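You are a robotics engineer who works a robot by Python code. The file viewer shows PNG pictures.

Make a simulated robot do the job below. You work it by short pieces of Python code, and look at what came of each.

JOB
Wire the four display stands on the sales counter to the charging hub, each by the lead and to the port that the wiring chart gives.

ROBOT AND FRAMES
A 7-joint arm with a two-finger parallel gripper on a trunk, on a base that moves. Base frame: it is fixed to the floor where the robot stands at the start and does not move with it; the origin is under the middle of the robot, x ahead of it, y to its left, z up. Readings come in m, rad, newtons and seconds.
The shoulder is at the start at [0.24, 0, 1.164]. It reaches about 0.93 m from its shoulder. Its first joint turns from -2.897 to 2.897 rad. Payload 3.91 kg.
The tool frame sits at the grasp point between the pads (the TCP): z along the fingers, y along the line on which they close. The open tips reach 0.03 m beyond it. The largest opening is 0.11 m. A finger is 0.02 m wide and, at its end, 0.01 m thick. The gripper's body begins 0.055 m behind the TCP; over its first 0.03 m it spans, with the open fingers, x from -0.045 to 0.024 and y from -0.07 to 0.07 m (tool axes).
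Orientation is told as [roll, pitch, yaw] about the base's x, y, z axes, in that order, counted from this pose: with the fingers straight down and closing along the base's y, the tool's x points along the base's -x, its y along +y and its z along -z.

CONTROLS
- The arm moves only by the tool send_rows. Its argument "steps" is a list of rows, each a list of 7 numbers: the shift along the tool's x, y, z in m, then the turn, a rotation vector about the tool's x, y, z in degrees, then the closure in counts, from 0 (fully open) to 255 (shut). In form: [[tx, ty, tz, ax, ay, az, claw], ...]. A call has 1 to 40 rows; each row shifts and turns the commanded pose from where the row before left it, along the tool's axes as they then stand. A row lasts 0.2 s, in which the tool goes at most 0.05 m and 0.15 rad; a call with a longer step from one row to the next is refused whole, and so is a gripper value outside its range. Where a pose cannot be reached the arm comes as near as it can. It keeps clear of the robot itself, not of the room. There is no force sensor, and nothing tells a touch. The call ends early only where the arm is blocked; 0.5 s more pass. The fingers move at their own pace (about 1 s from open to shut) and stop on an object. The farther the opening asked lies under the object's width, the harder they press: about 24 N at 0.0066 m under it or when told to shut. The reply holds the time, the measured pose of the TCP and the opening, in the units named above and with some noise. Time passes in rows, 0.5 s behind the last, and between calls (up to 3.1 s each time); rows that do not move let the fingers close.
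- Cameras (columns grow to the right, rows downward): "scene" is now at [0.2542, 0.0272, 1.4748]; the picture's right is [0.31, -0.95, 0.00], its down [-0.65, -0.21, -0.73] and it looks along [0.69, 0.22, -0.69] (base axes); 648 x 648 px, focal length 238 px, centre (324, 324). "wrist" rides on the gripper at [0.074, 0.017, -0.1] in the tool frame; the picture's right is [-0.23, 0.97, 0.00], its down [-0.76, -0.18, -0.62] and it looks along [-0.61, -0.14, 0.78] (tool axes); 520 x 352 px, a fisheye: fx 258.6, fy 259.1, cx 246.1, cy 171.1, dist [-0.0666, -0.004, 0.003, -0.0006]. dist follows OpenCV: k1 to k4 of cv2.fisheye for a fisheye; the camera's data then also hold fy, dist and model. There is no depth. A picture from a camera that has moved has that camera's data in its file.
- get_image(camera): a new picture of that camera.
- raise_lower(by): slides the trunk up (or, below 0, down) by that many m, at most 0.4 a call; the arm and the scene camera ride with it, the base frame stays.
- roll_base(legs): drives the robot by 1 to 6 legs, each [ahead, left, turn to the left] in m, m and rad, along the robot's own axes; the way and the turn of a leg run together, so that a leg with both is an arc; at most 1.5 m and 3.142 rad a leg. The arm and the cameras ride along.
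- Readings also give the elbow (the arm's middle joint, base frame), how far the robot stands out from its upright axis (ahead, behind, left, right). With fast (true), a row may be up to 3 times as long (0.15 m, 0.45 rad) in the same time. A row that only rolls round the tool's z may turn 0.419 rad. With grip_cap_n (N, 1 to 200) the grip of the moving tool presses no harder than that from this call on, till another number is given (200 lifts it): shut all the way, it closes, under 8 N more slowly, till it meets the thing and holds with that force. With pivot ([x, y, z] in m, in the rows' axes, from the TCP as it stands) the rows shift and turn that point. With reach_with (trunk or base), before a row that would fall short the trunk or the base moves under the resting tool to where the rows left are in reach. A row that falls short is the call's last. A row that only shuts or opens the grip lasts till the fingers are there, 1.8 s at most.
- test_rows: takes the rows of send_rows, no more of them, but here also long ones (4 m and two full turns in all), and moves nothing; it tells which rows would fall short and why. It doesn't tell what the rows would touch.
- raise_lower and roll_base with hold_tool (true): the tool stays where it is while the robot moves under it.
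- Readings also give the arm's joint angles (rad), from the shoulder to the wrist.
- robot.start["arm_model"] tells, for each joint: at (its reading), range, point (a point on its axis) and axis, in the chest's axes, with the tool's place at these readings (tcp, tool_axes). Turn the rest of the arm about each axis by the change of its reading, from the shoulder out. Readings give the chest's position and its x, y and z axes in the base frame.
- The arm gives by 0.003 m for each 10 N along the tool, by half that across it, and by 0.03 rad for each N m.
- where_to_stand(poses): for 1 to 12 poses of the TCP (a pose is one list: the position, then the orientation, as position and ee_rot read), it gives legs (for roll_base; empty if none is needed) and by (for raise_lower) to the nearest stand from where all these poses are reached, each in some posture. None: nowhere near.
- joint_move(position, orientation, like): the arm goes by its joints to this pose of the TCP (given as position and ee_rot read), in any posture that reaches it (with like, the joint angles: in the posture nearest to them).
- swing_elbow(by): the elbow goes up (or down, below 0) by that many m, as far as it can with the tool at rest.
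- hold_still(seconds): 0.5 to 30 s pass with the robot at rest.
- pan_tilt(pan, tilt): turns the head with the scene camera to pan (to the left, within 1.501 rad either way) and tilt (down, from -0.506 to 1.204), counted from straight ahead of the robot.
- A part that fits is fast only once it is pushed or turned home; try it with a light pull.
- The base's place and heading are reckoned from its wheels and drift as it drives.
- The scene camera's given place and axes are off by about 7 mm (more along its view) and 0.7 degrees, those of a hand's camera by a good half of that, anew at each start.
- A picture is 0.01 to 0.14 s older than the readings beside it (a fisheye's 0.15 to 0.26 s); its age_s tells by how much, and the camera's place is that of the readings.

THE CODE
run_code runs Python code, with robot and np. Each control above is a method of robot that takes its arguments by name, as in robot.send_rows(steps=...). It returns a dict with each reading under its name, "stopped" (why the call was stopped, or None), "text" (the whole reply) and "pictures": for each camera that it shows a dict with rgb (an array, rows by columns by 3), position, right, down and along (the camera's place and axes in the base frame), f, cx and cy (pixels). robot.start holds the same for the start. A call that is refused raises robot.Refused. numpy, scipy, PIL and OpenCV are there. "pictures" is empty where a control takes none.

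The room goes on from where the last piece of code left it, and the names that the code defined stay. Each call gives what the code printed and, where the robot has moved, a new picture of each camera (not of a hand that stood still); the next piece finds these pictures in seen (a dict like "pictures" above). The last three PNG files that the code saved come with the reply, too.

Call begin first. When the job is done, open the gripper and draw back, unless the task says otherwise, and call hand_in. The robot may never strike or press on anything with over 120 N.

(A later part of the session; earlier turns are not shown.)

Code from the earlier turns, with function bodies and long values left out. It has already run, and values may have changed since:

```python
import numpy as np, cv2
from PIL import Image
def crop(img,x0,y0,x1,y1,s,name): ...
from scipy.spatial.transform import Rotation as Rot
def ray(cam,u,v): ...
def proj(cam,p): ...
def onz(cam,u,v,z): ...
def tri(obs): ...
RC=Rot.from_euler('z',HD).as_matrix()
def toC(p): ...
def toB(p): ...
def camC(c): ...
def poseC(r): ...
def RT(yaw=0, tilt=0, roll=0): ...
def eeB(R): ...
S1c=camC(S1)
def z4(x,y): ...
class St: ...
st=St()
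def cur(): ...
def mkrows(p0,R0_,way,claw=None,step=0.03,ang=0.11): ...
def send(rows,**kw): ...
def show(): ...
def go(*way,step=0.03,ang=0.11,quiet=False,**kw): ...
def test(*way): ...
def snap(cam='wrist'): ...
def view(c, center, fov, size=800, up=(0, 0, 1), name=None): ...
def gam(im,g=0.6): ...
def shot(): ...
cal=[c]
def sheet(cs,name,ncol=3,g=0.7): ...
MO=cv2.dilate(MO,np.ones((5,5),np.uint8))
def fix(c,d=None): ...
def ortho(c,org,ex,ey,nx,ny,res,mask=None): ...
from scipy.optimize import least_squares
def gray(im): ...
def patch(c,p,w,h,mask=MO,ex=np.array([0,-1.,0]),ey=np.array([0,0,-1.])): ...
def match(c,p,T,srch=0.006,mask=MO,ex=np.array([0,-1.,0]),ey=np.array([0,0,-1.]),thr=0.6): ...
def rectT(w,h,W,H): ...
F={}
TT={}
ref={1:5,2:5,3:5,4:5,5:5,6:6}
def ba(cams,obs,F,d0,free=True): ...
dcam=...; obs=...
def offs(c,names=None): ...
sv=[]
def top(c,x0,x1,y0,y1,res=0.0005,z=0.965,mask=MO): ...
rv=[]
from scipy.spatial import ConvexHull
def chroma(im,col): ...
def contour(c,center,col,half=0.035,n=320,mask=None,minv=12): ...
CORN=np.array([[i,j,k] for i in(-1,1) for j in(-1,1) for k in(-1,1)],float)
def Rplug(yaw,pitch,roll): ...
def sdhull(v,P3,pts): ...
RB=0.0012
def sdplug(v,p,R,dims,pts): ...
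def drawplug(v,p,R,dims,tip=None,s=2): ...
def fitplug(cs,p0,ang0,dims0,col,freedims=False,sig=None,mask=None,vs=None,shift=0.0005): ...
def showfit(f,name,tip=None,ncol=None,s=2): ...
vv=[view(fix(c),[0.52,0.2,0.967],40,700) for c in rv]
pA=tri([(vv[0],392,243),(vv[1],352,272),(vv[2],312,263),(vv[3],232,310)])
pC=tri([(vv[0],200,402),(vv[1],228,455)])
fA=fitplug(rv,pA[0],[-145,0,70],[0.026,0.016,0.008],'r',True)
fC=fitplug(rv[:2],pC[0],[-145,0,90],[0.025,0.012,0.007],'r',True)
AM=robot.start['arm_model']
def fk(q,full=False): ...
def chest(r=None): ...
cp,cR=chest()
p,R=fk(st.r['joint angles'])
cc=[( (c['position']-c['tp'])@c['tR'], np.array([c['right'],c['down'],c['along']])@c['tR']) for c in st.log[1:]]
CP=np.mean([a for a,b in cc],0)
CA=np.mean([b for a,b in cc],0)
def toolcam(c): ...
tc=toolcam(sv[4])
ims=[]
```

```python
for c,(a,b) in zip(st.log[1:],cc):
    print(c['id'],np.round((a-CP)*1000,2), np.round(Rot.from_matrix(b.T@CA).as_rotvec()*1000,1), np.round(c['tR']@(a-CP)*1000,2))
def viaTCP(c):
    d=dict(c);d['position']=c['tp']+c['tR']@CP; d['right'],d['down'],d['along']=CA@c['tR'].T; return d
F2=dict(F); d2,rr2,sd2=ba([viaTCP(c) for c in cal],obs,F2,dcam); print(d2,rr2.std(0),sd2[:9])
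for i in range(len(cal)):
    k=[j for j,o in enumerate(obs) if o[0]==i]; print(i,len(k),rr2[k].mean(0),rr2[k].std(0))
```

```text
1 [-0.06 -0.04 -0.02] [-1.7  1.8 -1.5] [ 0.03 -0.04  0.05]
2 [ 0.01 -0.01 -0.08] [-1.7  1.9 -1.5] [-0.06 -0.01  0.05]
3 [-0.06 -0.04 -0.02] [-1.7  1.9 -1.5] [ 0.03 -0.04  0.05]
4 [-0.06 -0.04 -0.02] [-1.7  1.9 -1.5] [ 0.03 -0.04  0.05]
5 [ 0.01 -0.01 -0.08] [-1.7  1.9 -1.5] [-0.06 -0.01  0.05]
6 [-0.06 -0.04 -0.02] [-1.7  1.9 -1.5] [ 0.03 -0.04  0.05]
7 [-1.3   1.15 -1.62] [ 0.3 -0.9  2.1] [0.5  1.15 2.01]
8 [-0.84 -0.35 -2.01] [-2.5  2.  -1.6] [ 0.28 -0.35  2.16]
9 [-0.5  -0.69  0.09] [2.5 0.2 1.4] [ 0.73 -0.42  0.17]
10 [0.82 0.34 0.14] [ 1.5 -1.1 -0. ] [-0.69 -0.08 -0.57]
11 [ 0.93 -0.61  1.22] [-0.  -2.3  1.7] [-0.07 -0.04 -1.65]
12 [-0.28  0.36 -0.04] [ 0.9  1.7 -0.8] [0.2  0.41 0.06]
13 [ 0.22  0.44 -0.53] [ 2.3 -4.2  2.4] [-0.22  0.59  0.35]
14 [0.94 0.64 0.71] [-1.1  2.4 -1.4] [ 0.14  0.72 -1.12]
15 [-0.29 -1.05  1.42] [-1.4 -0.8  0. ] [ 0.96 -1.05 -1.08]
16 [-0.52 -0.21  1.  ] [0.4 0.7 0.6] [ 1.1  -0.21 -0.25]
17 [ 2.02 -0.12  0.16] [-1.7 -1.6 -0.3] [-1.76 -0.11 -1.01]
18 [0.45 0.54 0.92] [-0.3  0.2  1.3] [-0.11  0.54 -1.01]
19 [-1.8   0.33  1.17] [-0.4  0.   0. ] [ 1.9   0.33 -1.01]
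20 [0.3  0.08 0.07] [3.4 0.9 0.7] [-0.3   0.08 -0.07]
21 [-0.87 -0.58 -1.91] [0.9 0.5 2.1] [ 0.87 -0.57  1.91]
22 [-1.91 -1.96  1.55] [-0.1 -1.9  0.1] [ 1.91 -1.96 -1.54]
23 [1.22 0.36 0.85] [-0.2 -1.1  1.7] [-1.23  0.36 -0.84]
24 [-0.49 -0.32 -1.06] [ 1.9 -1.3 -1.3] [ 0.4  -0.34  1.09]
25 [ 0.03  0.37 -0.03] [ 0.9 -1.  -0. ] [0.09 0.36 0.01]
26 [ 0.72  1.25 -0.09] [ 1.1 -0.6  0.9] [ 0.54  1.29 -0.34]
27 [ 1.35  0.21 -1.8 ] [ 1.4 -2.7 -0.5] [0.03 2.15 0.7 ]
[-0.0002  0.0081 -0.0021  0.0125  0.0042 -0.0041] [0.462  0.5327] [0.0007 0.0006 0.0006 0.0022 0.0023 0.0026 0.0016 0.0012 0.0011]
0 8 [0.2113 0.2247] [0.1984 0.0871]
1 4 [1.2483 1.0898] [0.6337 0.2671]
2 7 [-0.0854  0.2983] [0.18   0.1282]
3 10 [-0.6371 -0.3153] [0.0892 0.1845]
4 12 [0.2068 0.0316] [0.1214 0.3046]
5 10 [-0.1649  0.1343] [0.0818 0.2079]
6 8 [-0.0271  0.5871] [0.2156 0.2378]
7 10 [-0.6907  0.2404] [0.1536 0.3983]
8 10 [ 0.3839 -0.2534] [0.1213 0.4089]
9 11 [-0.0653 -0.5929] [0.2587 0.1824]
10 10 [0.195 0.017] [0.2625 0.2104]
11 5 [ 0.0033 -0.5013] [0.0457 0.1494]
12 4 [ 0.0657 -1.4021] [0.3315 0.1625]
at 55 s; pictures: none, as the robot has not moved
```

```python
st.cp,st.cR=cur()
def send(rows,**kw):
    for i in range(0,len(rows),40):
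        ch=rows[i:i+40]
        r=robot.send_rows(steps=ch,**kw); st.r=r; st.claw=ch[-1][6]
        for w in ch:
            st.cp=st.cp+st.cR@np.array(w[:3]); st.cR=st.cR@Rot.from_rotvec(np.radians(w[3:6])).as_matrix()
        odd=[k for k in r if 'reach' in k or 'short' in k]
        if r['stopped'] or odd:
            print('STOPPED',r['stopped'],odd); print(r['text']); st.cp,st.cR=cur(); return False
    return True
def go(*way,step=0.03,ang=0.11,quiet=False,**kw):
    ok=send(mkrows(st.cp,st.cR,way,step=step,ang=ang),**kw)
    if not quiet: show()
    return ok
def snap(cam='wrist'):
    r=robot.get_image(camera=cam); c=camC(r['pictures'][cam]); 
    c['tp'],c['tR']=cur(); c['gap']=st.r['finger_gap']; c['q']=st.r['joint angles']; c['cam']=cam
    c['cp'],c['cR']=st.cp.copy(),st.cR.copy(); c['chest']=chest()
    st.log.append(c); c['id']=len(st.log)-1
    return c
def camtool(c):
    A=np.array([c['right'],c['down'],c['along']]); R=A.T@CA; u,s,vt=np.linalg.svd(R);R=u@vt
    return c['position']-R@CP,R
def cmp(c):
    p,R=camtool(c); fp,fR=fk(c['q']); fp=c['chest'][0]+c['chest'][1]@fp; fR=c['chest'][1]@fR
    rv_=lambda A: np.round(Rot.from_matrix(A@c['cR'].T).as_rotvec()*1000,1)
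    print(c['id'],'tcp',np.round((c['tp']-c['cp'])*1000,1),rv_(c['tR']),'cam',np.round((p-c['cp'])*1000,1),rv_(R),'fk',np.round((fp-c['cp'])*1000,1),rv_(fR),'chest',c['chest'][0])
go(([0.56,0.14,1.08],RT(-40,20)),([0.66,0.03,1.06],RT(0,20)),quiet=True)
cal2=[]
for p,R in [([0.70,0.0,1.03],RT(0,25)),([0.70,0.0,1.032],RT(0,25)),([0.70,0.002,1.032],RT(0,25)),([0.70,0.0,1.03],RT(0,25)),([0.71,0.0,1.03],RT(0,25)),([0.70,0.0,1.03],RT(0,25)),([0.68,0.03,1.06],RT(-10,35)),([0.70,0.0,1.03],RT(0,25)),([0.68,-0.03,1.02],RT(10,15)),([0.70,0.0,1.03],RT(0,25))]:
    go((p,R),quiet=True); c=shot(); cal2.append(c); cmp(c); print('     offs',offs(c))
```

```text
28 tcp [-0.1 -0.5 -0.8] [-2.7 -0.7  1.7] cam [ 0.2  0.2 -0.5] [-1.7 -0.2  1. ] fk [ 0.4 -0.9  1.2] [-1.2 -0.5  0.9] chest [ 0.1404 -0.0001  1.1607]
     offs (array([ 0.    ,  0.7444, -0.5196]), 8)
29 tcp [0.6 0.5 0.6] [-1.8  0.3  2.2] cam [ 1.8  0.7 -0.1] [-3.2  0.7  0.7] fk [ 1.3 -0.2  0.8] [-2.9  1.6 -0. ] chest [ 0.1404 -0.0001  1.1607]
     offs (array([0.    , 0.1742, 0.1994]), 8)
30 tcp [1.6 1.3 0.3] [-3.6  0.3  1.3] cam [ 1.9  1.  -0.3] [-2.9  0.4 -1.1] fk [1.6 0.5 1. ] [-3.1 -0.2  0.4] chest [ 0.1404 -0.0001  1.1607]
     offs (array([ 0.    , -0.4596,  0.0314]), 8)
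31 tcp [1.1 0.1 0.2] [-1.8  0.3  2.2] cam [1.7 0.4 0.1] [-1.8 -0.2  2.3] fk [1.1 0.4 0.8] [-2.5  0.8  2.8] chest [ 0.1404 -0.0001  1.1607]
     offs (array([0.    , 0.0888, 0.3369]), 8)
32 tcp [1.6 0.6 0.6] [-1.8  0.3  2.2] cam [0.5 1.8 1.8] [-2.9 -1.4  1.3] fk [1.1 0.2 1.7] [-2.5  1.6  2.4] chest [ 0.1404 -0.0001  1.1607]
     offs (array([0.    , 1.2968, 0.6282]), 8)
33 tcp [ 2.8 -0.3  0.4] [-1.8  0.3  2.2] cam [ 2.2 -0.2 -0.2] [-2.4 -0.9  0.7] fk [2.4 0.4 0.6] [-1.9  2.2  2.8] chest [ 0.1404 -0.0001  1.1607]
     offs (array([ 0.    , -0.5896, -0.5899]), 8)
34 tcp [ 2.5  0.1 -0.6] [ 2.2 -1.5  1.3] cam [ 2.7  0.2 -1.2] [ 3.  -1.  -1.1] fk [ 2.1  0.6 -0.6] [3.7 1.3 1.5] chest [ 0.1398 -0.0003  1.1583]
     offs (array([ 0.    , -0.2106, -0.0987]), 8)
35 tcp [-0.2  0.1 -0.4] [-1.8 -1.7 -1.8] cam [0.5 0.3 0.8] [-3.5 -1.7 -2.9] fk [-0.2  0.3  1. ] [-2.4 -3.  -2.9] chest [ 0.1397 -0.0003  1.1583]
     offs (array([ 0.    , -0.483 ,  1.0896]), 7)
36 tcp [ 0.4 -1.4  0. ] [-0.1  5.9  1.7] cam [ 0.7 -0.4 -0.2] [0.8 4.6 0.8] fk [ 0.4 -1.4 -0. ] [-0.2  5.8  0.2] chest [ 0.1397 -0.0003  1.1583]
     offs (array([ 0.    , -0.1278, -1.0485]), 1)
37 tcp [ 0.6 -0.7  0.7] [ 2.7  3.3 -0.7] cam [ 1.1 -0.9 -0.2] [-1.5  2.2 -1.2] fk [ 0.2 -0.8  0.8] [ 1.1  3.3 -0.7] chest [ 0.1397 -0.0003  1.1583]
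     offs (array([ 0.    , -0.9527, -0.0104]), 8)
at 73 s; pictures: scene, wrist
```

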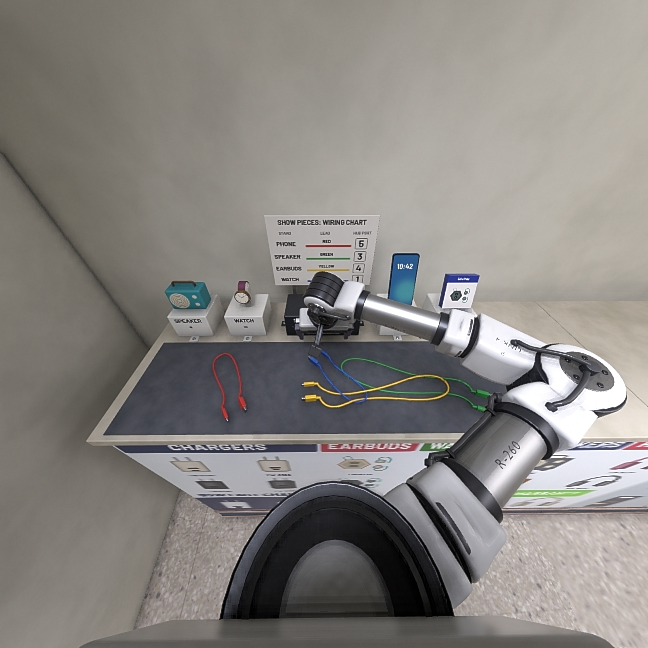

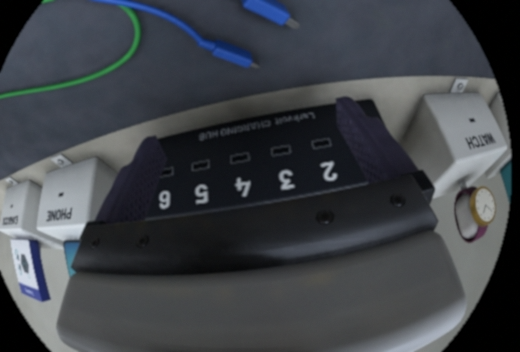

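```python
def fused(c):
    ps=[c['tp']];Rs=[c['tR']]
    if c['cam']=='wrist':
        p,R=camtool(c);ps.append(p);Rs.append(R)
    if 'chest' in c:
        fp,fR=fk(c['q']); ps.append(c['chest'][0]+c['chest'][1]@fp-FKB); Rs.append(c['chest'][1]@fR)
    return np.mean(ps,0),Rot.from_matrix(np.array(Rs)).mean().as_matrix()
FKB=np.array([0,0,0.0005])
u,s_,vt=np.linalg.svd(CA);CA=u@vt
def fuse(c):
    d=dict(c);p,R=fused(c);d['position']=p+R@CP; d['right'],d['down'],d['along']=CA@R.T; d['fp'],d['fR']=p,R; return d
calf=[fuse(c) for c in cal+cal2]
for it in range(2):
    for k in range(1,7): TT['d%d'%k]=patch(fix(calf[ref[k]]),F['d%d'%k],0.009,0.0105)[0]
    obs=[]
    for i,c in enumerate(calf):
        for n in F:
            m=match(fix(c),F[n],TT[n],srch=0.004)
            if m: obs.append((i,n,m[0]))
    dcam,rr,sd=ba(calf,obs,F,dcam)
    print(len(obs),dcam,rr.std(0),sd[:9])
for n in sorted(F): print(n,F[n])
for i in range(len(calf)):
    k=[j for j,o in enumerate(obs) if o[0]==i]; print(i,len(k),rr[k].mean(0),rr[k].std(0))
print(toolcam(cal[0])['position'])
```

```text
180 [ 0.0002  0.0055 -0.0008  0.0028  0.0043 -0.0025] [0.3418 0.452 ] [0.0005 0.0004 0.0003 0.0013 0.0016 0.0015 0.001  0.0006 0.0006]
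172 [ 0.0002  0.0055 -0.0008  0.0029  0.0044 -0.0026] [0.3374 0.4556] [0.0005 0.0004 0.0004 0.0013 0.0016 0.0015 0.001  0.0006 0.0006]
d1 [0.7601 0.0791 1.0181]
d2 [0.7608 0.0461 1.021 ]
d3 [0.7603 0.0154 1.021 ]
d4 [ 0.76   -0.016   1.0215]
d5 [ 0.7599 -0.0471  1.0216]
d6 [ 0.7595 -0.0725  1.0243]
p1 [0.76   0.0809 0.9957]
p2 [0.7602 0.0494 0.9958]
p3 [0.7599 0.0179 0.9958]
p4 [ 0.7597 -0.0136  0.9958]
p5 [ 0.7593 -0.045   0.9959]
p6 [ 0.7588 -0.0767  0.996 ]
0 8 [-0.0239  0.9067] [0.0929 0.1071]
1 5 [0.2337 0.5122] [0.1347 0.2426]
2 5 [-0.1148  0.0635] [0.1363 0.0314]
3 10 [-0.2012 -0.4812] [0.1303 0.1082]
4 12 [-0.0729  0.0783] [0.1115 0.127 ]
5 10 [-0.1379  0.4198] [0.1868 0.1774]
6 8 [0.0856 0.5739] [0.1782 0.1052]
7 10 [-0.3793 -0.513 ] [0.1874 0.1582]
8 10 [0.2546 0.0243] [0.112  0.1358]
9 11 [ 0.1209 -0.8981] [0.1344 0.1255]
10 10 [0.1542 0.0734] [0.1159 0.1066]
11 5 [0.1652 0.1019] [0.1983 0.0597]
12 4 [0.0464 0.3605] [0.3096 0.0615]
13 4 [-0.4696  0.264 ] [0.125 0.049]
14 9 [-0.0583 -0.1665] [0.0793 0.1527]
15 8 [ 0.2124 -0.4606] [0.1804 0.0847]
16 7 [-0.2451 -0.1136] [0.0858 0.0818]
17 8 [-0.9186 -0.1304] [0.0796 0.0689]
18 8 [0.1771 0.3216] [0.1005 0.1015]
19 8 [-0.0336  0.2142] [0.0641 0.0555]
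20 5 [ 0.2351 -0.4696] [0.0915 0.0841]
21 1 [0.3494 1.1088] [0. 0.]
22 6 [ 0.7742 -0.2757] [0.0794 0.1216]
[ 0.0698  0.0163 -0.1032]
at 73 s; pictures: none, as the robot has not moved
```

```python
def shot(t=0.5):
    st.r=robot.hold_still(seconds=t); return fuse(snap())
def claw(gap): return int(round(np.clip(255*(1-gap/0.11),0,255)))
DA=np.array([0.0248,0.0158,0.0085]);DC=np.array([0.0248,0.012,0.0068]);TIPA=(0.0095,0.012,0.0045);TIPC=(0.0072,0.0083,0.0026)
rv=[fuse(c) for c in rv];sv=[fuse(c) for c in sv]
go(([0.64,0.05,1.07],RT(0,10)),([0.56,0.19,1.06],RT(15,0)),quiet=True)
R=RT(32,0); pc=np.array([0.5354,0.1927,0.9684])
go(([pc[0]+0.02,pc[1]+0.012,1.03],R),quiet=True); c1=shot()
go(([pc[0],pc[1],1.02],RT(32,10)),quiet=True); c2=shot()
fA=fitplug(rv+[c1,c2],pc,[-147,0,70],DA,'r',True); showfit(fA,'a.png',TIPA,ncol=3,s=1)
fC=fitplug(rv[:2]+[c1,c2],[0.514,0.2248,0.966],[-147,0,80],DC,'r',True); showfit(fC,'b.png',TIPC,ncol=4,s=1)
show()
```

```text
{'p': array([0.5347, 0.1919, 0.9694]), 'ang': array([-147.6187,    0.1224,   67.839 ]), 'dims': array([0.0245, 0.0156, 0.0082]), 'sh': array([-0.0456,  2.0985, -0.7787, -0.1753, -0.7752, -0.1491, -0.7883, -0.018 ,  0.355 ,  0.9966, -0.9753,  0.0698]), 'rms': np.float64(0.2172789385824819), 'n': 1218}
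{'p': array([0.5194, 0.2279, 0.9653]), 'ang': array([-148.6105,    0.7471,   68.4012]), 'dims': array([0.0406, 0.0116, 0.0058]), 'sh': array([ 0.0882,  1.4118, -0.4401, -0.1982,  1.0949,  0.412 ,  0.166 , -0.26  ]), 'rms': np.float64(0.32502740664667257), 'n': 798}
p [0.5357 0.1943 1.0198] roll,tilt,yaw [ 0.11  9.68 31.97] gap 0.1098 q [0.63, 1.724, -1.415, 2.403, -1.513, 1.499, -1.918] elb [ 0.551 -0.183  1.22 ] t 78.6
at 79 s; pictures: scene, wrist, a.png, b.png
```

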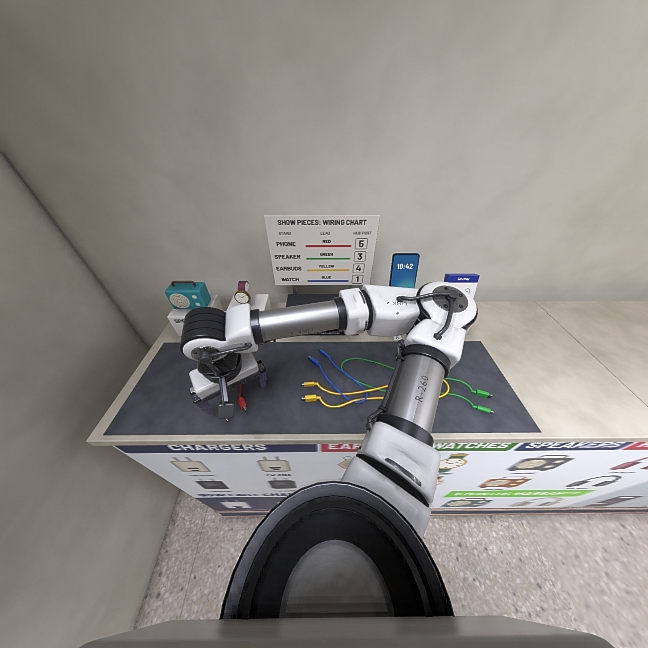

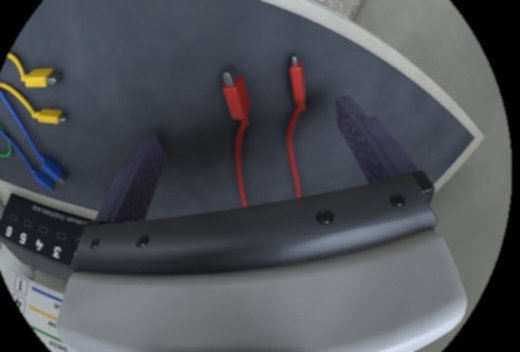

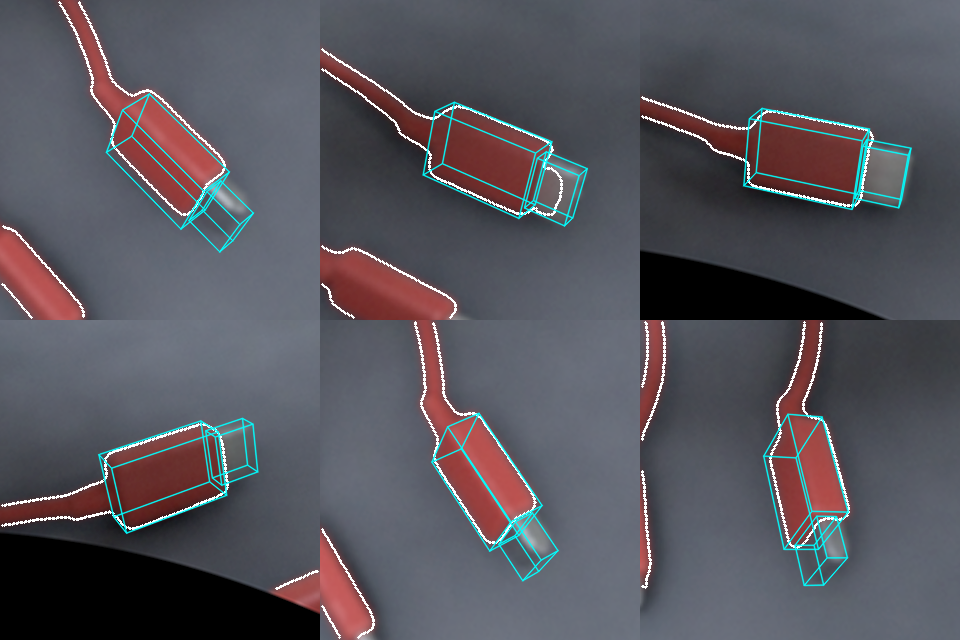

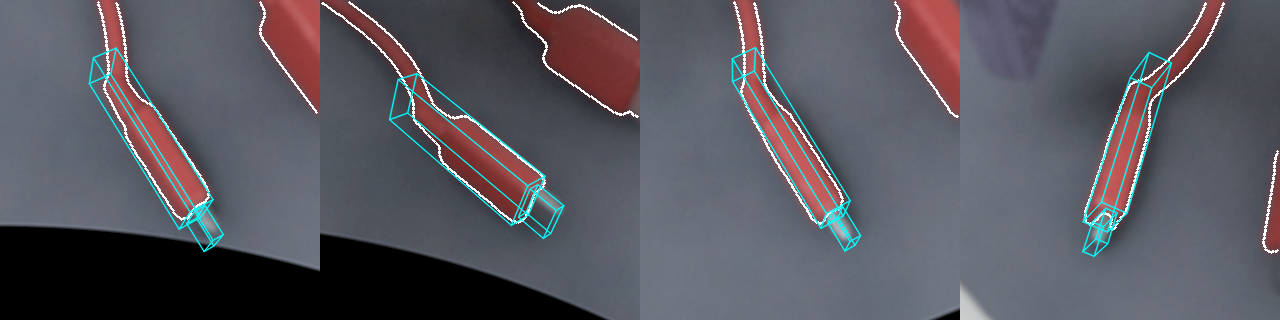

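```python
R=RT(32,0); yl=R[:,1]; pc=np.array([0.5347,0.1919,0.0]); zt=0.961+0.0105+0.0305
def padat(s,z): return pc-yl*s-yl*0.03+[0,0,z]
go((padat(-0.012,1.025),R,claw(0.06)),quiet=True); shot()
go((padat(-0.012,zt),R),step=0.008); cs=[shot()]
for s in (0.002,0.008,0.014):
    go((padat(s,zt),R),step=0.003,quiet=True); cs.append(shot())
go((padat(0.014,zt+0.02),R),step=0.004); cs.append(shot()); cs.append(shot(2))
ims=[gam(view(fix(c),[0.53,0.195,0.967],45,500)['rgb'],0.7) for c in cs]
Image.fromarray(np.vstack([np.hstack(ims[:3]),np.hstack(ims[3:])])).save('a.png')
```

```text
p [0.5446 0.1772 1.0025] roll,tilt,yaw [-0.17 -0.11 32.14] gap 0.0603 q [0.628, 1.702, -1.477, 2.306, -1.408, 1.555, -2.026] elb [ 0.547 -0.184  1.205] t 81.2
p [0.5584 0.1546 1.0217] roll,tilt,yaw [-0.06 -0.17 32.14] gap 0.0603 q [0.7, 1.716, -1.426, 2.29, -1.365, 1.585, -2.108] elb [ 0.533 -0.205  1.216] t 87.7
at 90 s; pictures: scene, wrist, a.png
```

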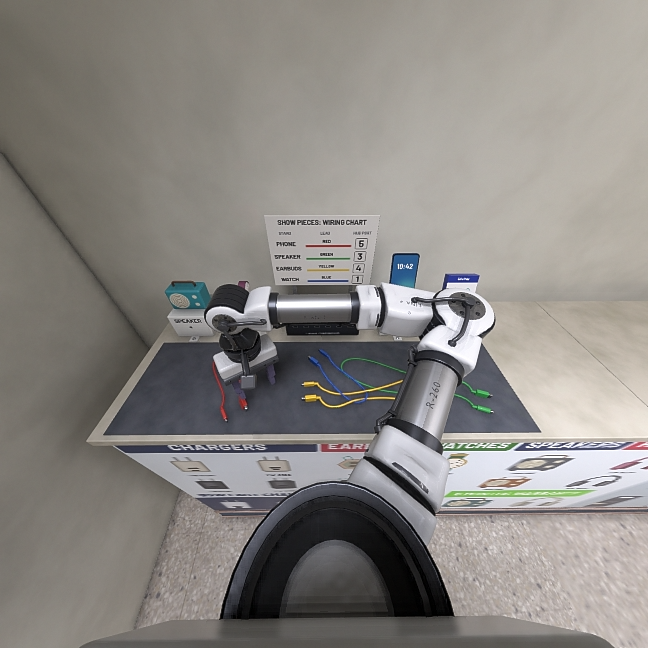

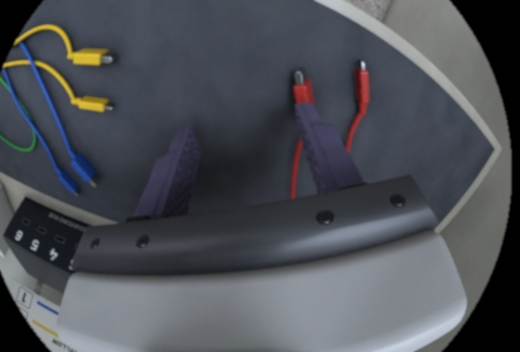

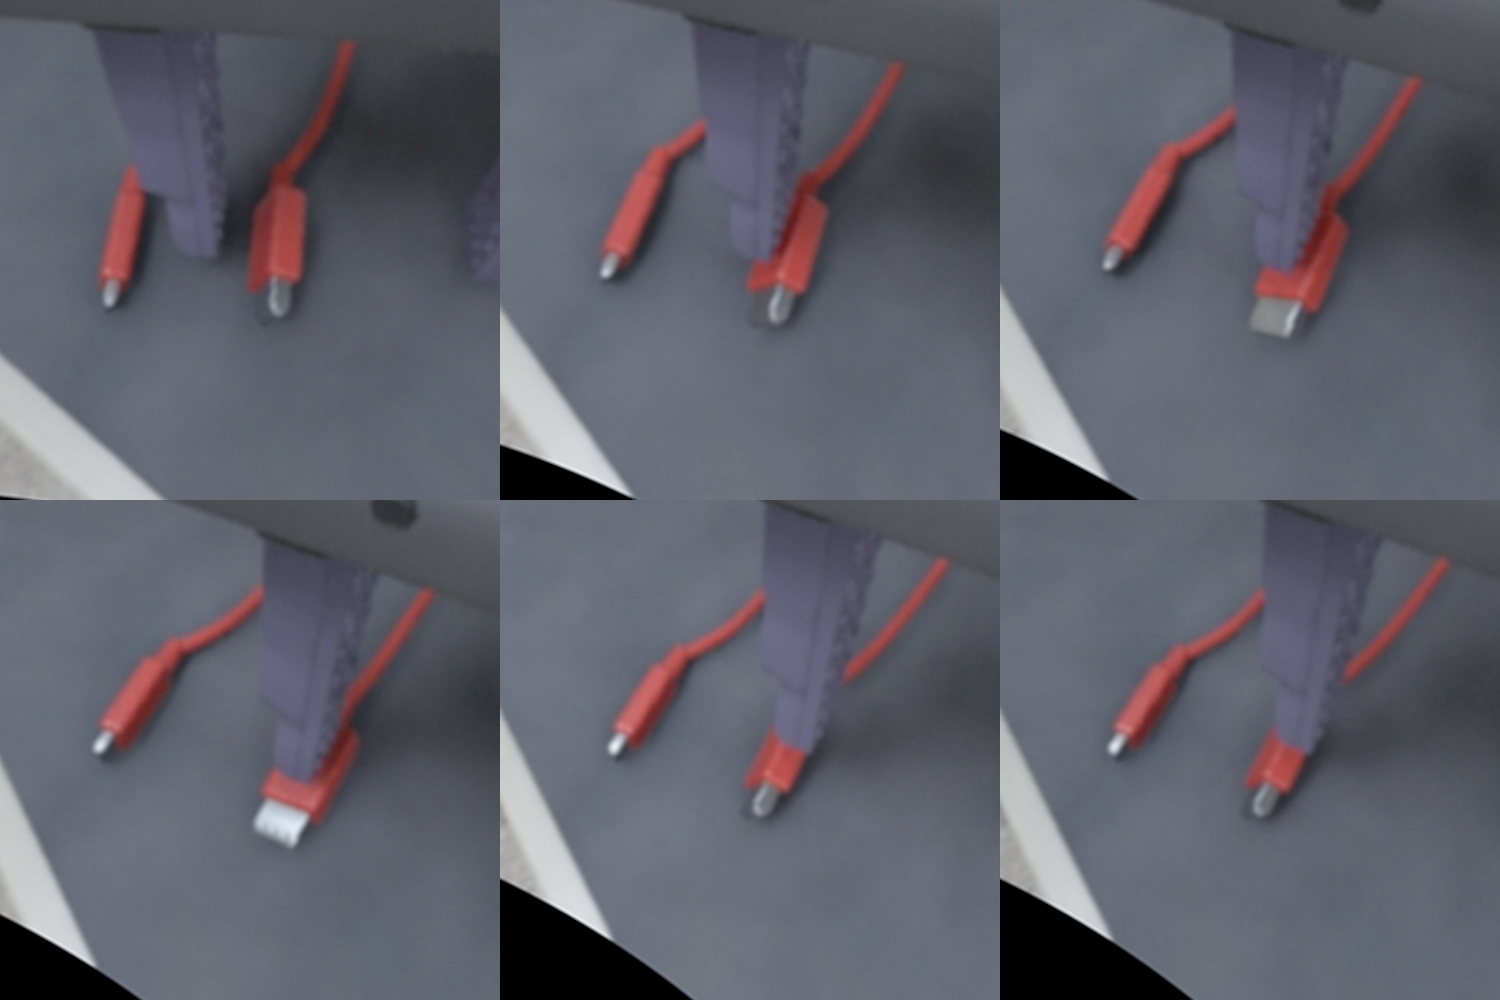

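```python
go(([0.55,0.20,1.03],RT(32,5),0),quiet=True); c1=shot()
go(([0.53,0.17,1.025],RT(-10,15)),quiet=True); c2=shot()
go(([0.55,0.22,1.025],RT(55,15)),quiet=True); c3=shot()
DA=np.array([0.0246,0.0157,0.0083])
fA=fitplug([c1,c2,c3],[0.5365,0.189,0.969],[-147,0,58],DA,'r'); showfit(fA,'a.png',TIPA,ncol=3,s=1)
fC=fitplug([c1,c2,c3],[0.514,0.2248,0.966],[-147,0,80],[0.0246,0.0118,0.0062],'r'); showfit(fC,'b.png',TIPC,ncol=3,s=1)
show()
```

```text
{'p': array([0.5388, 0.1899, 0.9659]), 'ang': array([-146.9124,   -0.4673,   63.4062]), 'dims': array([0.0246, 0.0157, 0.0083]), 'sh': array([-0.0458, -0.2329, -0.3284,  0.1726,  1.4653,  0.3336]), 'rms': np.float64(0.25771673923924765), 'n': 584}
{'p': array([0.5106, 0.2243, 0.9697]), 'ang': array([-148.0532,   -0.5865,   89.9496]), 'dims': array([0.0246, 0.0118, 0.0062]), 'sh': array([-0.5986,  0.0774,  0.6111, -0.6479, -0.14  , -0.0475]), 'rms': np.float64(0.2157327586472689), 'n': 471}
p [0.5508 0.2217 1.0251] roll,tilt,yaw [ 0.17 14.95 55.12] gap 0.1101 q [0.627, 1.723, -1.422, 2.36, -1.539, 1.381, -2.349] elb [ 0.548 -0.186  1.217] t 97.4
at 97 s; pictures: scene, wrist, a.png, b.png
```

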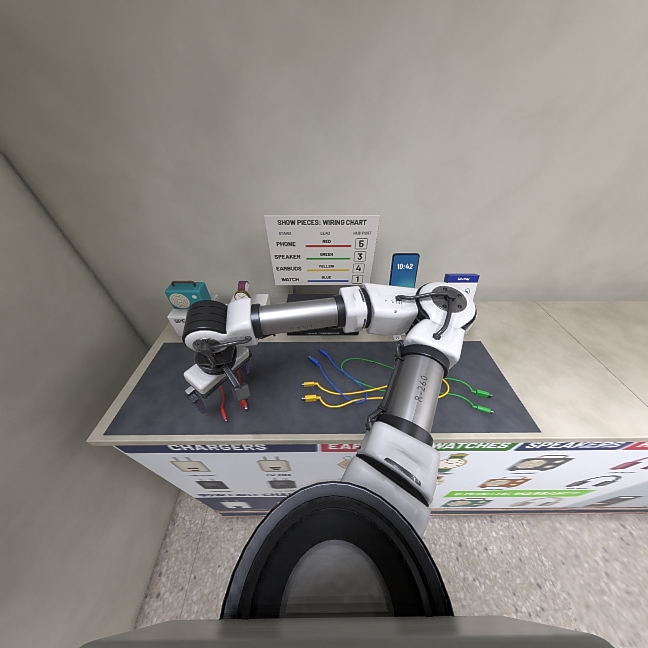

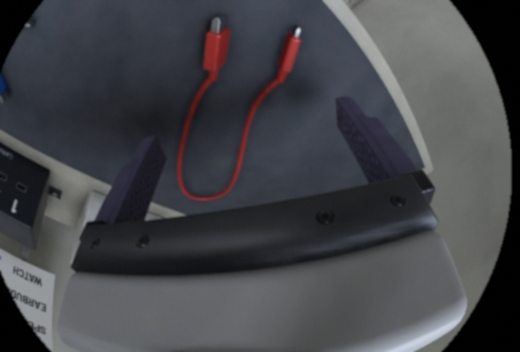

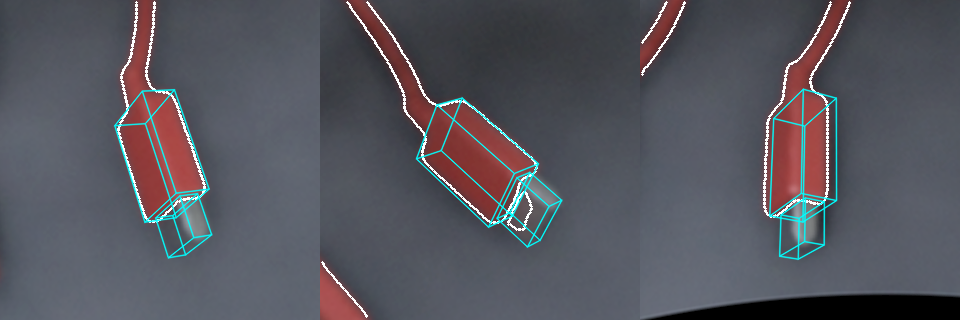

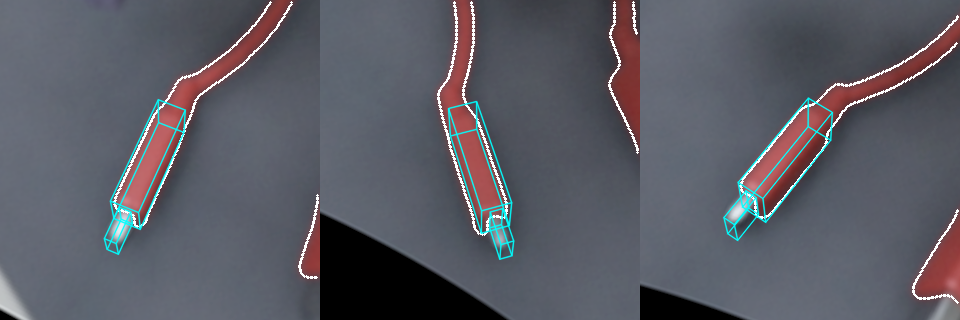

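```python
R=RT(33,0); pc=np.array([0.5385,0.190,0.0]); zt=0.961+0.002+0.0305
go((pc+[0,0,1.025],R,claw(0.034)),quiet=True); shot()
go((pc+[0,0,zt],R),step=0.008); cs=[shot()]
send([[0,0,0,0,0,0,255]],grip_cap_n=6); cs.append(shot()); print(st.r['finger_gap'])
cs.append(shot(2)); print(st.r['finger_gap'])
send([[0,0,0,0,0,0,255]],grip_cap_n=200); cs.append(shot(1)); print(st.r['finger_gap'])
go((pc+[0,0,zt+0.03],R),step=0.008); cs.append(shot(1)); print(st.r['finger_gap'])
go((pc+[0,0,zt+0.08],R),step=0.008); cs.append(shot(1)); print(st.r['finger_gap'])
def hand(cs,name,fov=45,n=500,ncol=3,at=(0,0,0.025)):
    ims=[gam(view(toolcam(c),at,fov,n,up=(0,0,-1))['rgb'],0.7) for c in cs]
    while len(ims)%ncol: ims.append(ims[0]*0)
    Image.fromarray(np.vstack([np.hstack(ims[i:i+ncol]) for i in range(0,len(ims),ncol)])).save(name)
hand(cs,'a.png')
```

```text
p [0.538  0.192  0.9918] roll,tilt,yaw [-0.11 -0.34 33.  ] gap 0.034 q [0.583, 1.759, -1.534, 2.299, -1.4, 1.477, -2.014] elb [ 0.553 -0.17   1.228] t 100.3
0.0083
0.0083
0.0083
p [0.538  0.1909 1.023 ] roll,tilt,yaw [ 0.   -0.29 32.95] gap 0.0083 q [0.595, 1.792, -1.456, 2.286, -1.325, 1.515, -2.028] elb [ 0.55  -0.173  1.242] t 108.0
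0.0083
p [0.5398 0.1908 1.0716] roll,tilt,yaw [ 0.11 -0.29 32.95] gap 0.0083 q [0.6, 1.836, -1.353, 2.248, -1.225, 1.573, -2.049] elb [ 0.546 -0.169  1.268] t 110.8
0.0083
at 112 s; pictures: scene, wrist, a.png
```

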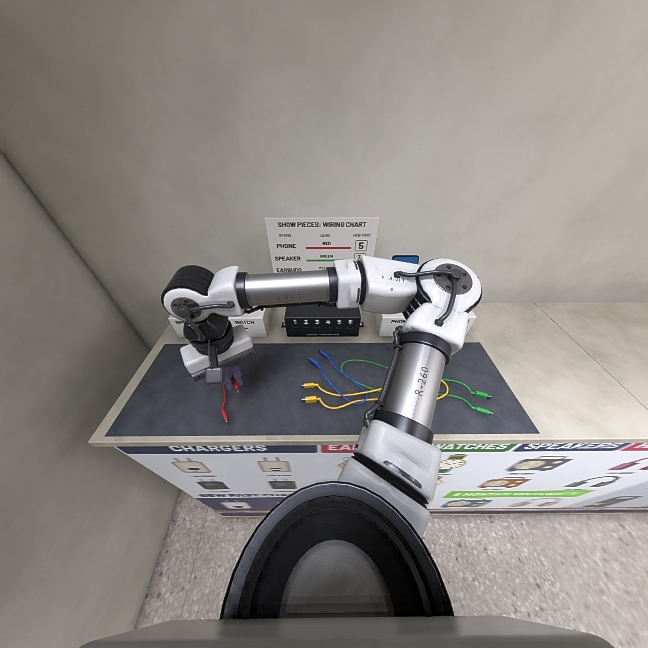

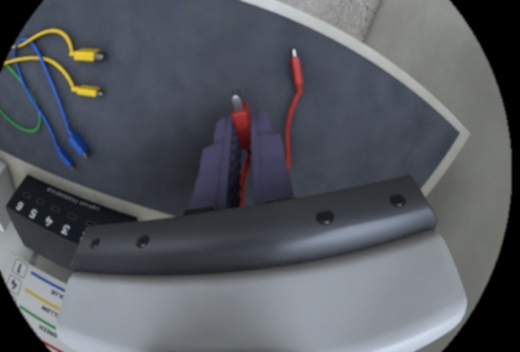

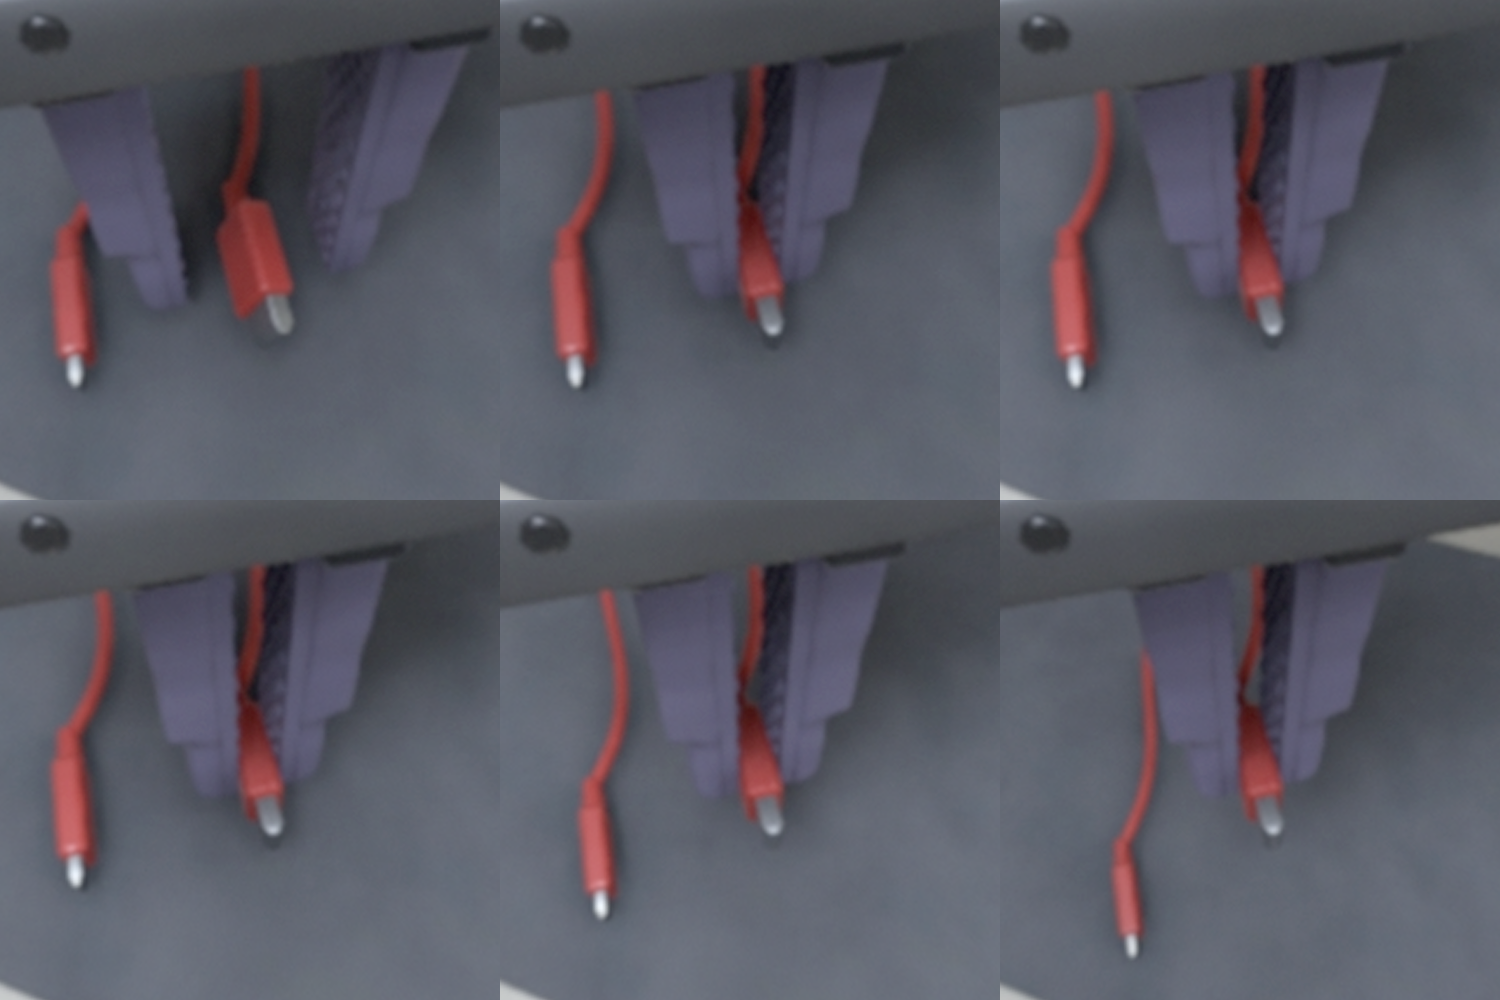

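```python
ss=[]
def sc(c,center,fov,n=600): return gam(view(c,center,fov,n)['rgb'],0.8)
for z in (1.15,1.23,1.31):
    go(([0.58,0.22,z],RT(33,0)),step=0.015); shot(1); ss.append(snap('scene'))
Image.fromarray(np.hstack([sc(c,[0.58,0.22,1.08],50,500) for c in ss])).save('a.png')
```

```text
p [0.5806 0.221  1.1495] roll,tilt,yaw [ 0.11 -0.29 32.95] gap 0.0083 q [0.497, 1.916, -1.264, 1.993, -1.122, 1.695, -2.149] elb [ 0.549 -0.133  1.297] t 113.6
p [0.5806 0.22   1.2293] roll,tilt,yaw [ 0.11 -0.29 32.95] gap 0.0083 q [0.485, 2.012, -1.15, 1.855, -1.011, 1.812, -2.19] elb [ 0.535 -0.122  1.332] t 116.3
p [0.5847 0.22   1.3096] roll,tilt,yaw [ 0.   -0.29 32.95] gap 0.0083 q [0.435, 2.107, -1.072, 1.655, -0.944, 1.951, -2.243] elb [ 0.528 -0.101  1.364] t 119.1
at 120 s; pictures: scene, wrist, a.png
```

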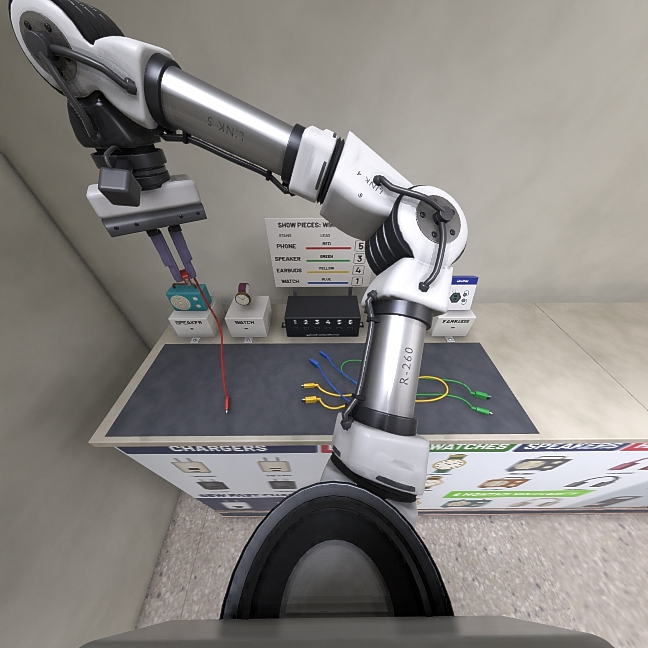

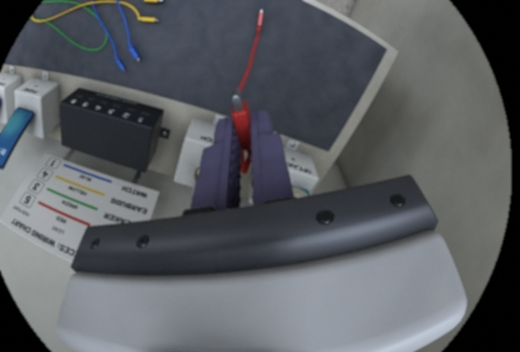

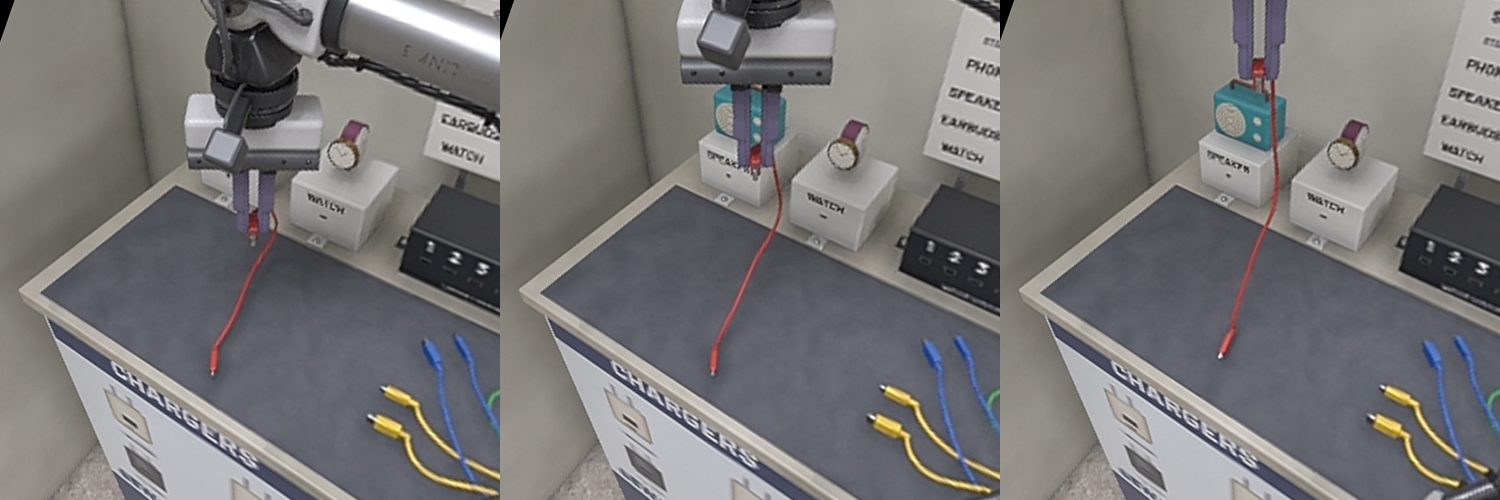

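```python
ss=[]
go(([0.58,0.22,1.37],RT(33,0)),step=0.015); shot(1); ss.append(snap('scene'))
go(([0.58,0.18,1.37],RT(-15,0)),step=0.015,ang=0.06); shot(1); ss.append(snap('scene'))
go(([0.58,0.18,1.37],RT(-60,0)),step=0.015,ang=0.06); shot(2); ss.append(snap('scene'))
Image.fromarray(np.hstack([gam(view(c,[0.58,0.22,1.2],40,(500,900))['rgb'],0.8) for c in ss])).save('a.png')
```

```text
STOPPED None ['out of reach, approached as far as the arm can']
t: 121.9
position: [0.6586, 0.4391, 1.3479]
ee_rot: [0.008, 0.0, 0.959]
finger_gap: 0.0083
joint angles: [0.415, 2.162, -1.045, 1.559, -0.909, 2.004, -2.264]
elbow: [0.7195, 0.1264, 1.3799]
out of reach, approached as far as the arm can: row 3 (row 3: joint 2, 6 at its end (1 is at the shoulder); short by 0.006 m and 0.0 rad)
joints allow a turn about the tool's z of: [5.236, -0.698]
trunk travel left (down, up): [-0.679, 0.003]
robot x, y, heading: [0.2044, 0.0165, 0.384]
stands out: [0.63, 0.34, 0.34, 0.34]
chest position: [0.3342, 0.0686, 1.1648]
chest axes: [[0.9295, 0.3689, 0.0001], [-0.3689, 0.9295, 0.0], [-0.0001, -0.0001, 1.0]]
head pan, tilt: [0.0, 0.752]
p [0.5785 0.221  1.3479] roll,tilt,yaw [ 0.46 -0.   32.89] gap 0.0083 q [0.415, 2.162, -1.045, 1.559, -0.909, 2.004, -2.264] elb [ 0.518 -0.092  1.38 ] t 121.9
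STOPPED None ['out of reach, approached as far as the arm can']
t: 124.3
position: [0.6654, 0.4326, 1.3495]
ee_rot: [0.003, -0.003, 0.787]
finger_gap: 0.0083
joint angles: [0.435, 2.162, -1.031, 1.562, -0.911, 2.012, -2.101]
elbow: [0.7189, 0.1187, 1.3799]
out of reach, approached as far as the arm can: row 4 (row 4: joint 2, 6 at its end (1 is at the shoulder); short by 0.005 m and 0.052 rad)
joints allow a turn about the tool's z of: [5.061, -0.873]
trunk travel left (down, up): [-0.679, 0.003]
robot x, y, heading: [0.2044, 0.0165, 0.384]
stands out: [0.628, 0.34, 0.34, 0.34]
chest position: [0.3359, 0.0691, 1.1642]
chest axes: [[0.9295, 0.3689, 0.0001], [-0.3689, 0.9295, 0.0], [0.0, -0.0001, 1.0]]
head pan, tilt: [0.0, 0.752]
p [0.5824 0.2124 1.3495] roll,tilt,yaw [ 0.17  0.17 23.03] gap 0.0083 q [0.435, 2.162, -1.031, 1.562, -0.911, 2.012, -2.101] elb [ 0.514 -0.099  1.38 ] t 124.3
STOPPED None ['out of reach, approached as far as the arm can']
t: 127.6
position: [0.6682, 0.4233, 1.353]
ee_rot: [0.016, -0.005, 0.319]
finger_gap: 0.0083
joint angles: [0.475, 2.166, -1.012, 1.574, -0.899, 2.005, -1.651]
elbow: [0.7163, 0.1083, 1.3837]
out of reach, approached as far as the arm can: row 9 (row 9: joint 2, 6 at its end (1 is at the shoulder); short by 0.004 m and 0.052 rad)
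joints allow a turn about the tool's z of: [4.538, -1.222]
trunk travel left (down, up): [-0.679, 0.003]
robot x, y, heading: [0.2044, 0.0165, 0.384]
stands out: [0.625, 0.34, 0.34, 0.34]
chest position: [0.3358, 0.0692, 1.1637]
chest axes: [[0.9295, 0.3689, 0.0001], [-0.3689, 0.9295, -0.0001], [-0.0001, 0.0001, 1.0]]
head pan, tilt: [0.0, 0.752]
p [0.5815 0.2027 1.353 ] roll,tilt,yaw [ 0.92  0.29 -3.78] gap 0.0083 q [0.475, 2.166, -1.012, 1.574, -0.899, 2.005, -1.651] elb [ 0.508 -0.107  1.384] t 127.6
at 130 s; pictures: scene, wrist, a.png
```

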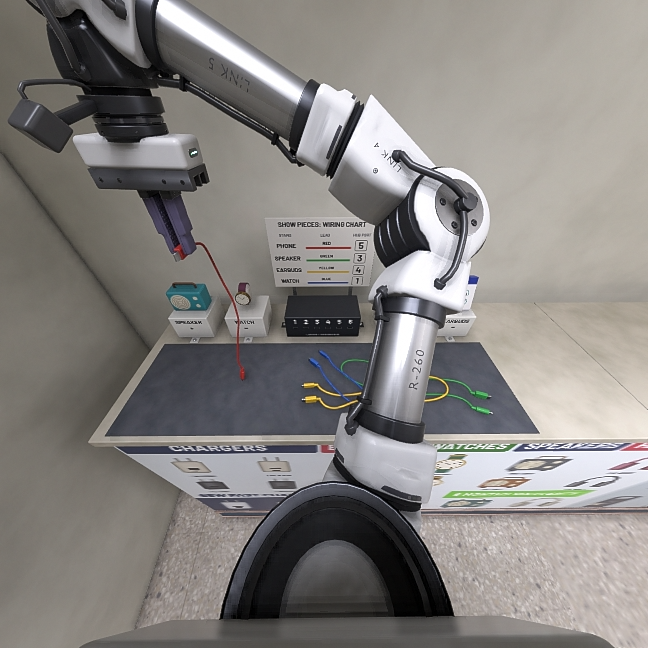

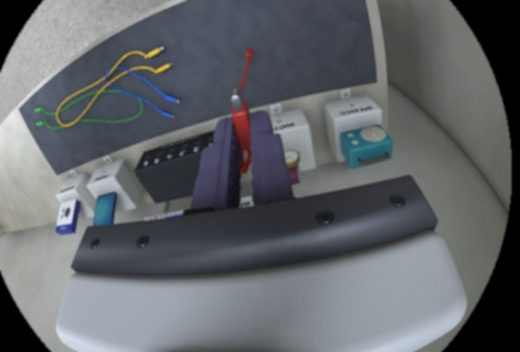

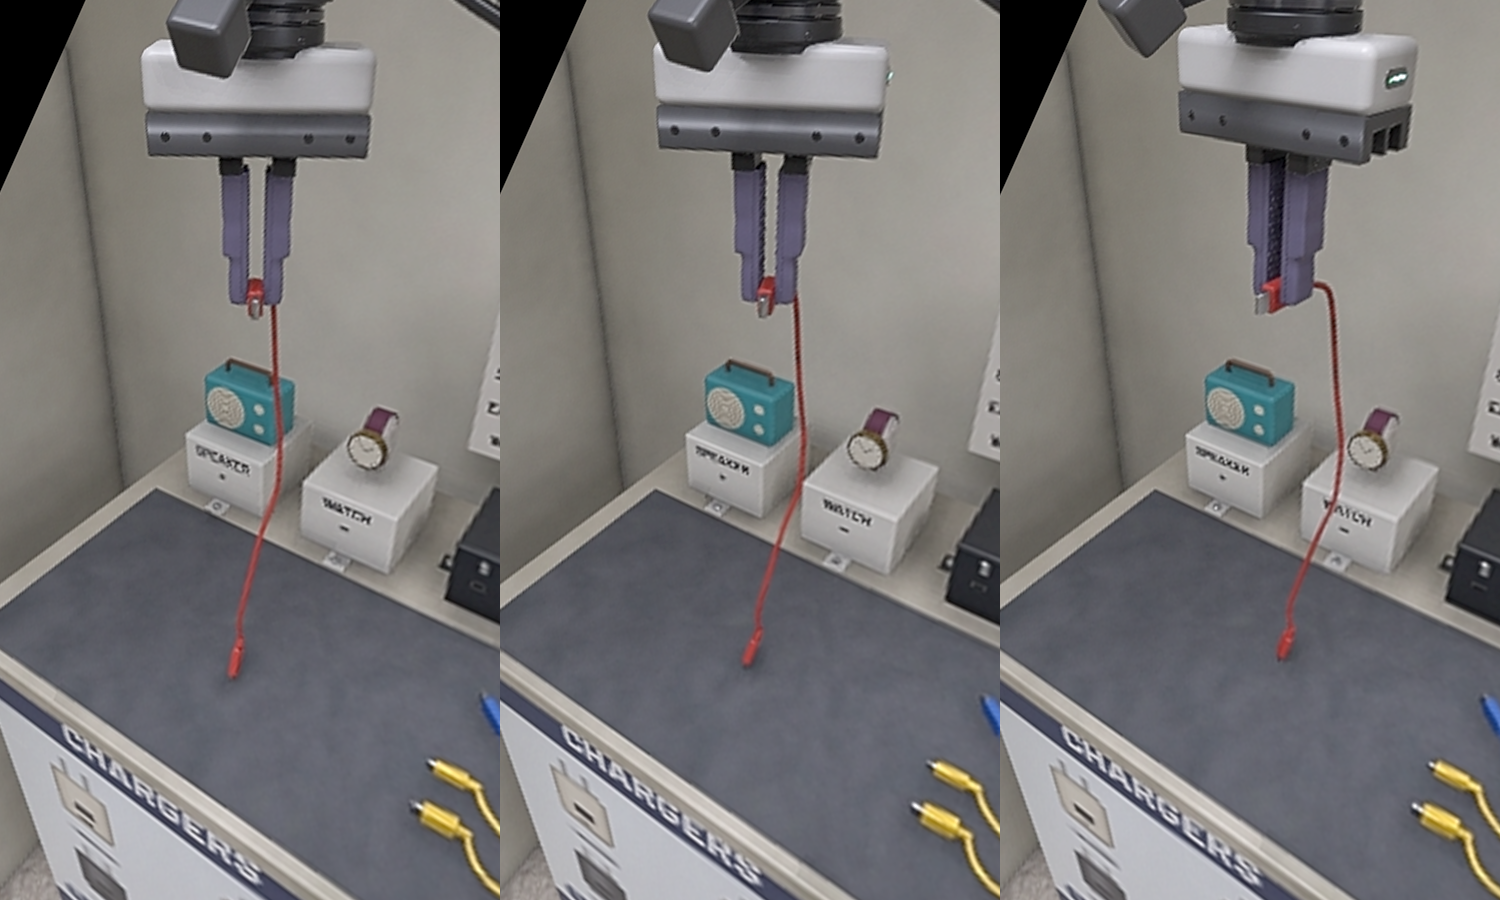

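```python
print('wall floor line',onz(S1c,137,620,0),onz(S1c,185,505,0),'counter left end',onz(S1c,89,443,0.96))
go(([0.60,0.17,1.335],RT(-5,0)),([0.63,0.13,1.335],RT(-60,0)),step=0.01,ang=0.05); shot(1)
go(([0.61,0.17,1.27],RT(-60,0)),([0.57,0.26,1.15],RT(-60,0)),([0.54,0.32,1.04],RT(-60,0)),([0.535,0.33,1.01],RT(-60,0)),step=0.012); c=shot(1)
```

```text
wall floor line [0.1515 0.729  0.    ] [0.5129 0.6939 0.    ] counter left end [0.4527 0.4838 0.96  ]
p [0.6315 0.1295 1.3352] roll,tilt,yaw [ -0.11  -0.34 -59.93] gap 0.0083 q [0.677, 2.168, -1.079, 1.573, -0.908, 1.97, -0.911] elb [ 0.483 -0.161  1.381] t 135.2
p [0.5346 0.3291 1.0108] roll,tilt,yaw [ -0.11  -0.29 -59.93] gap 0.0083 q [0.169, 1.812, -1.581, 2.011, -1.351, 1.457, -0.274] elb [ 0.59  -0.029  1.251] t 143.5
at 145 s; pictures: scene, wrist
```

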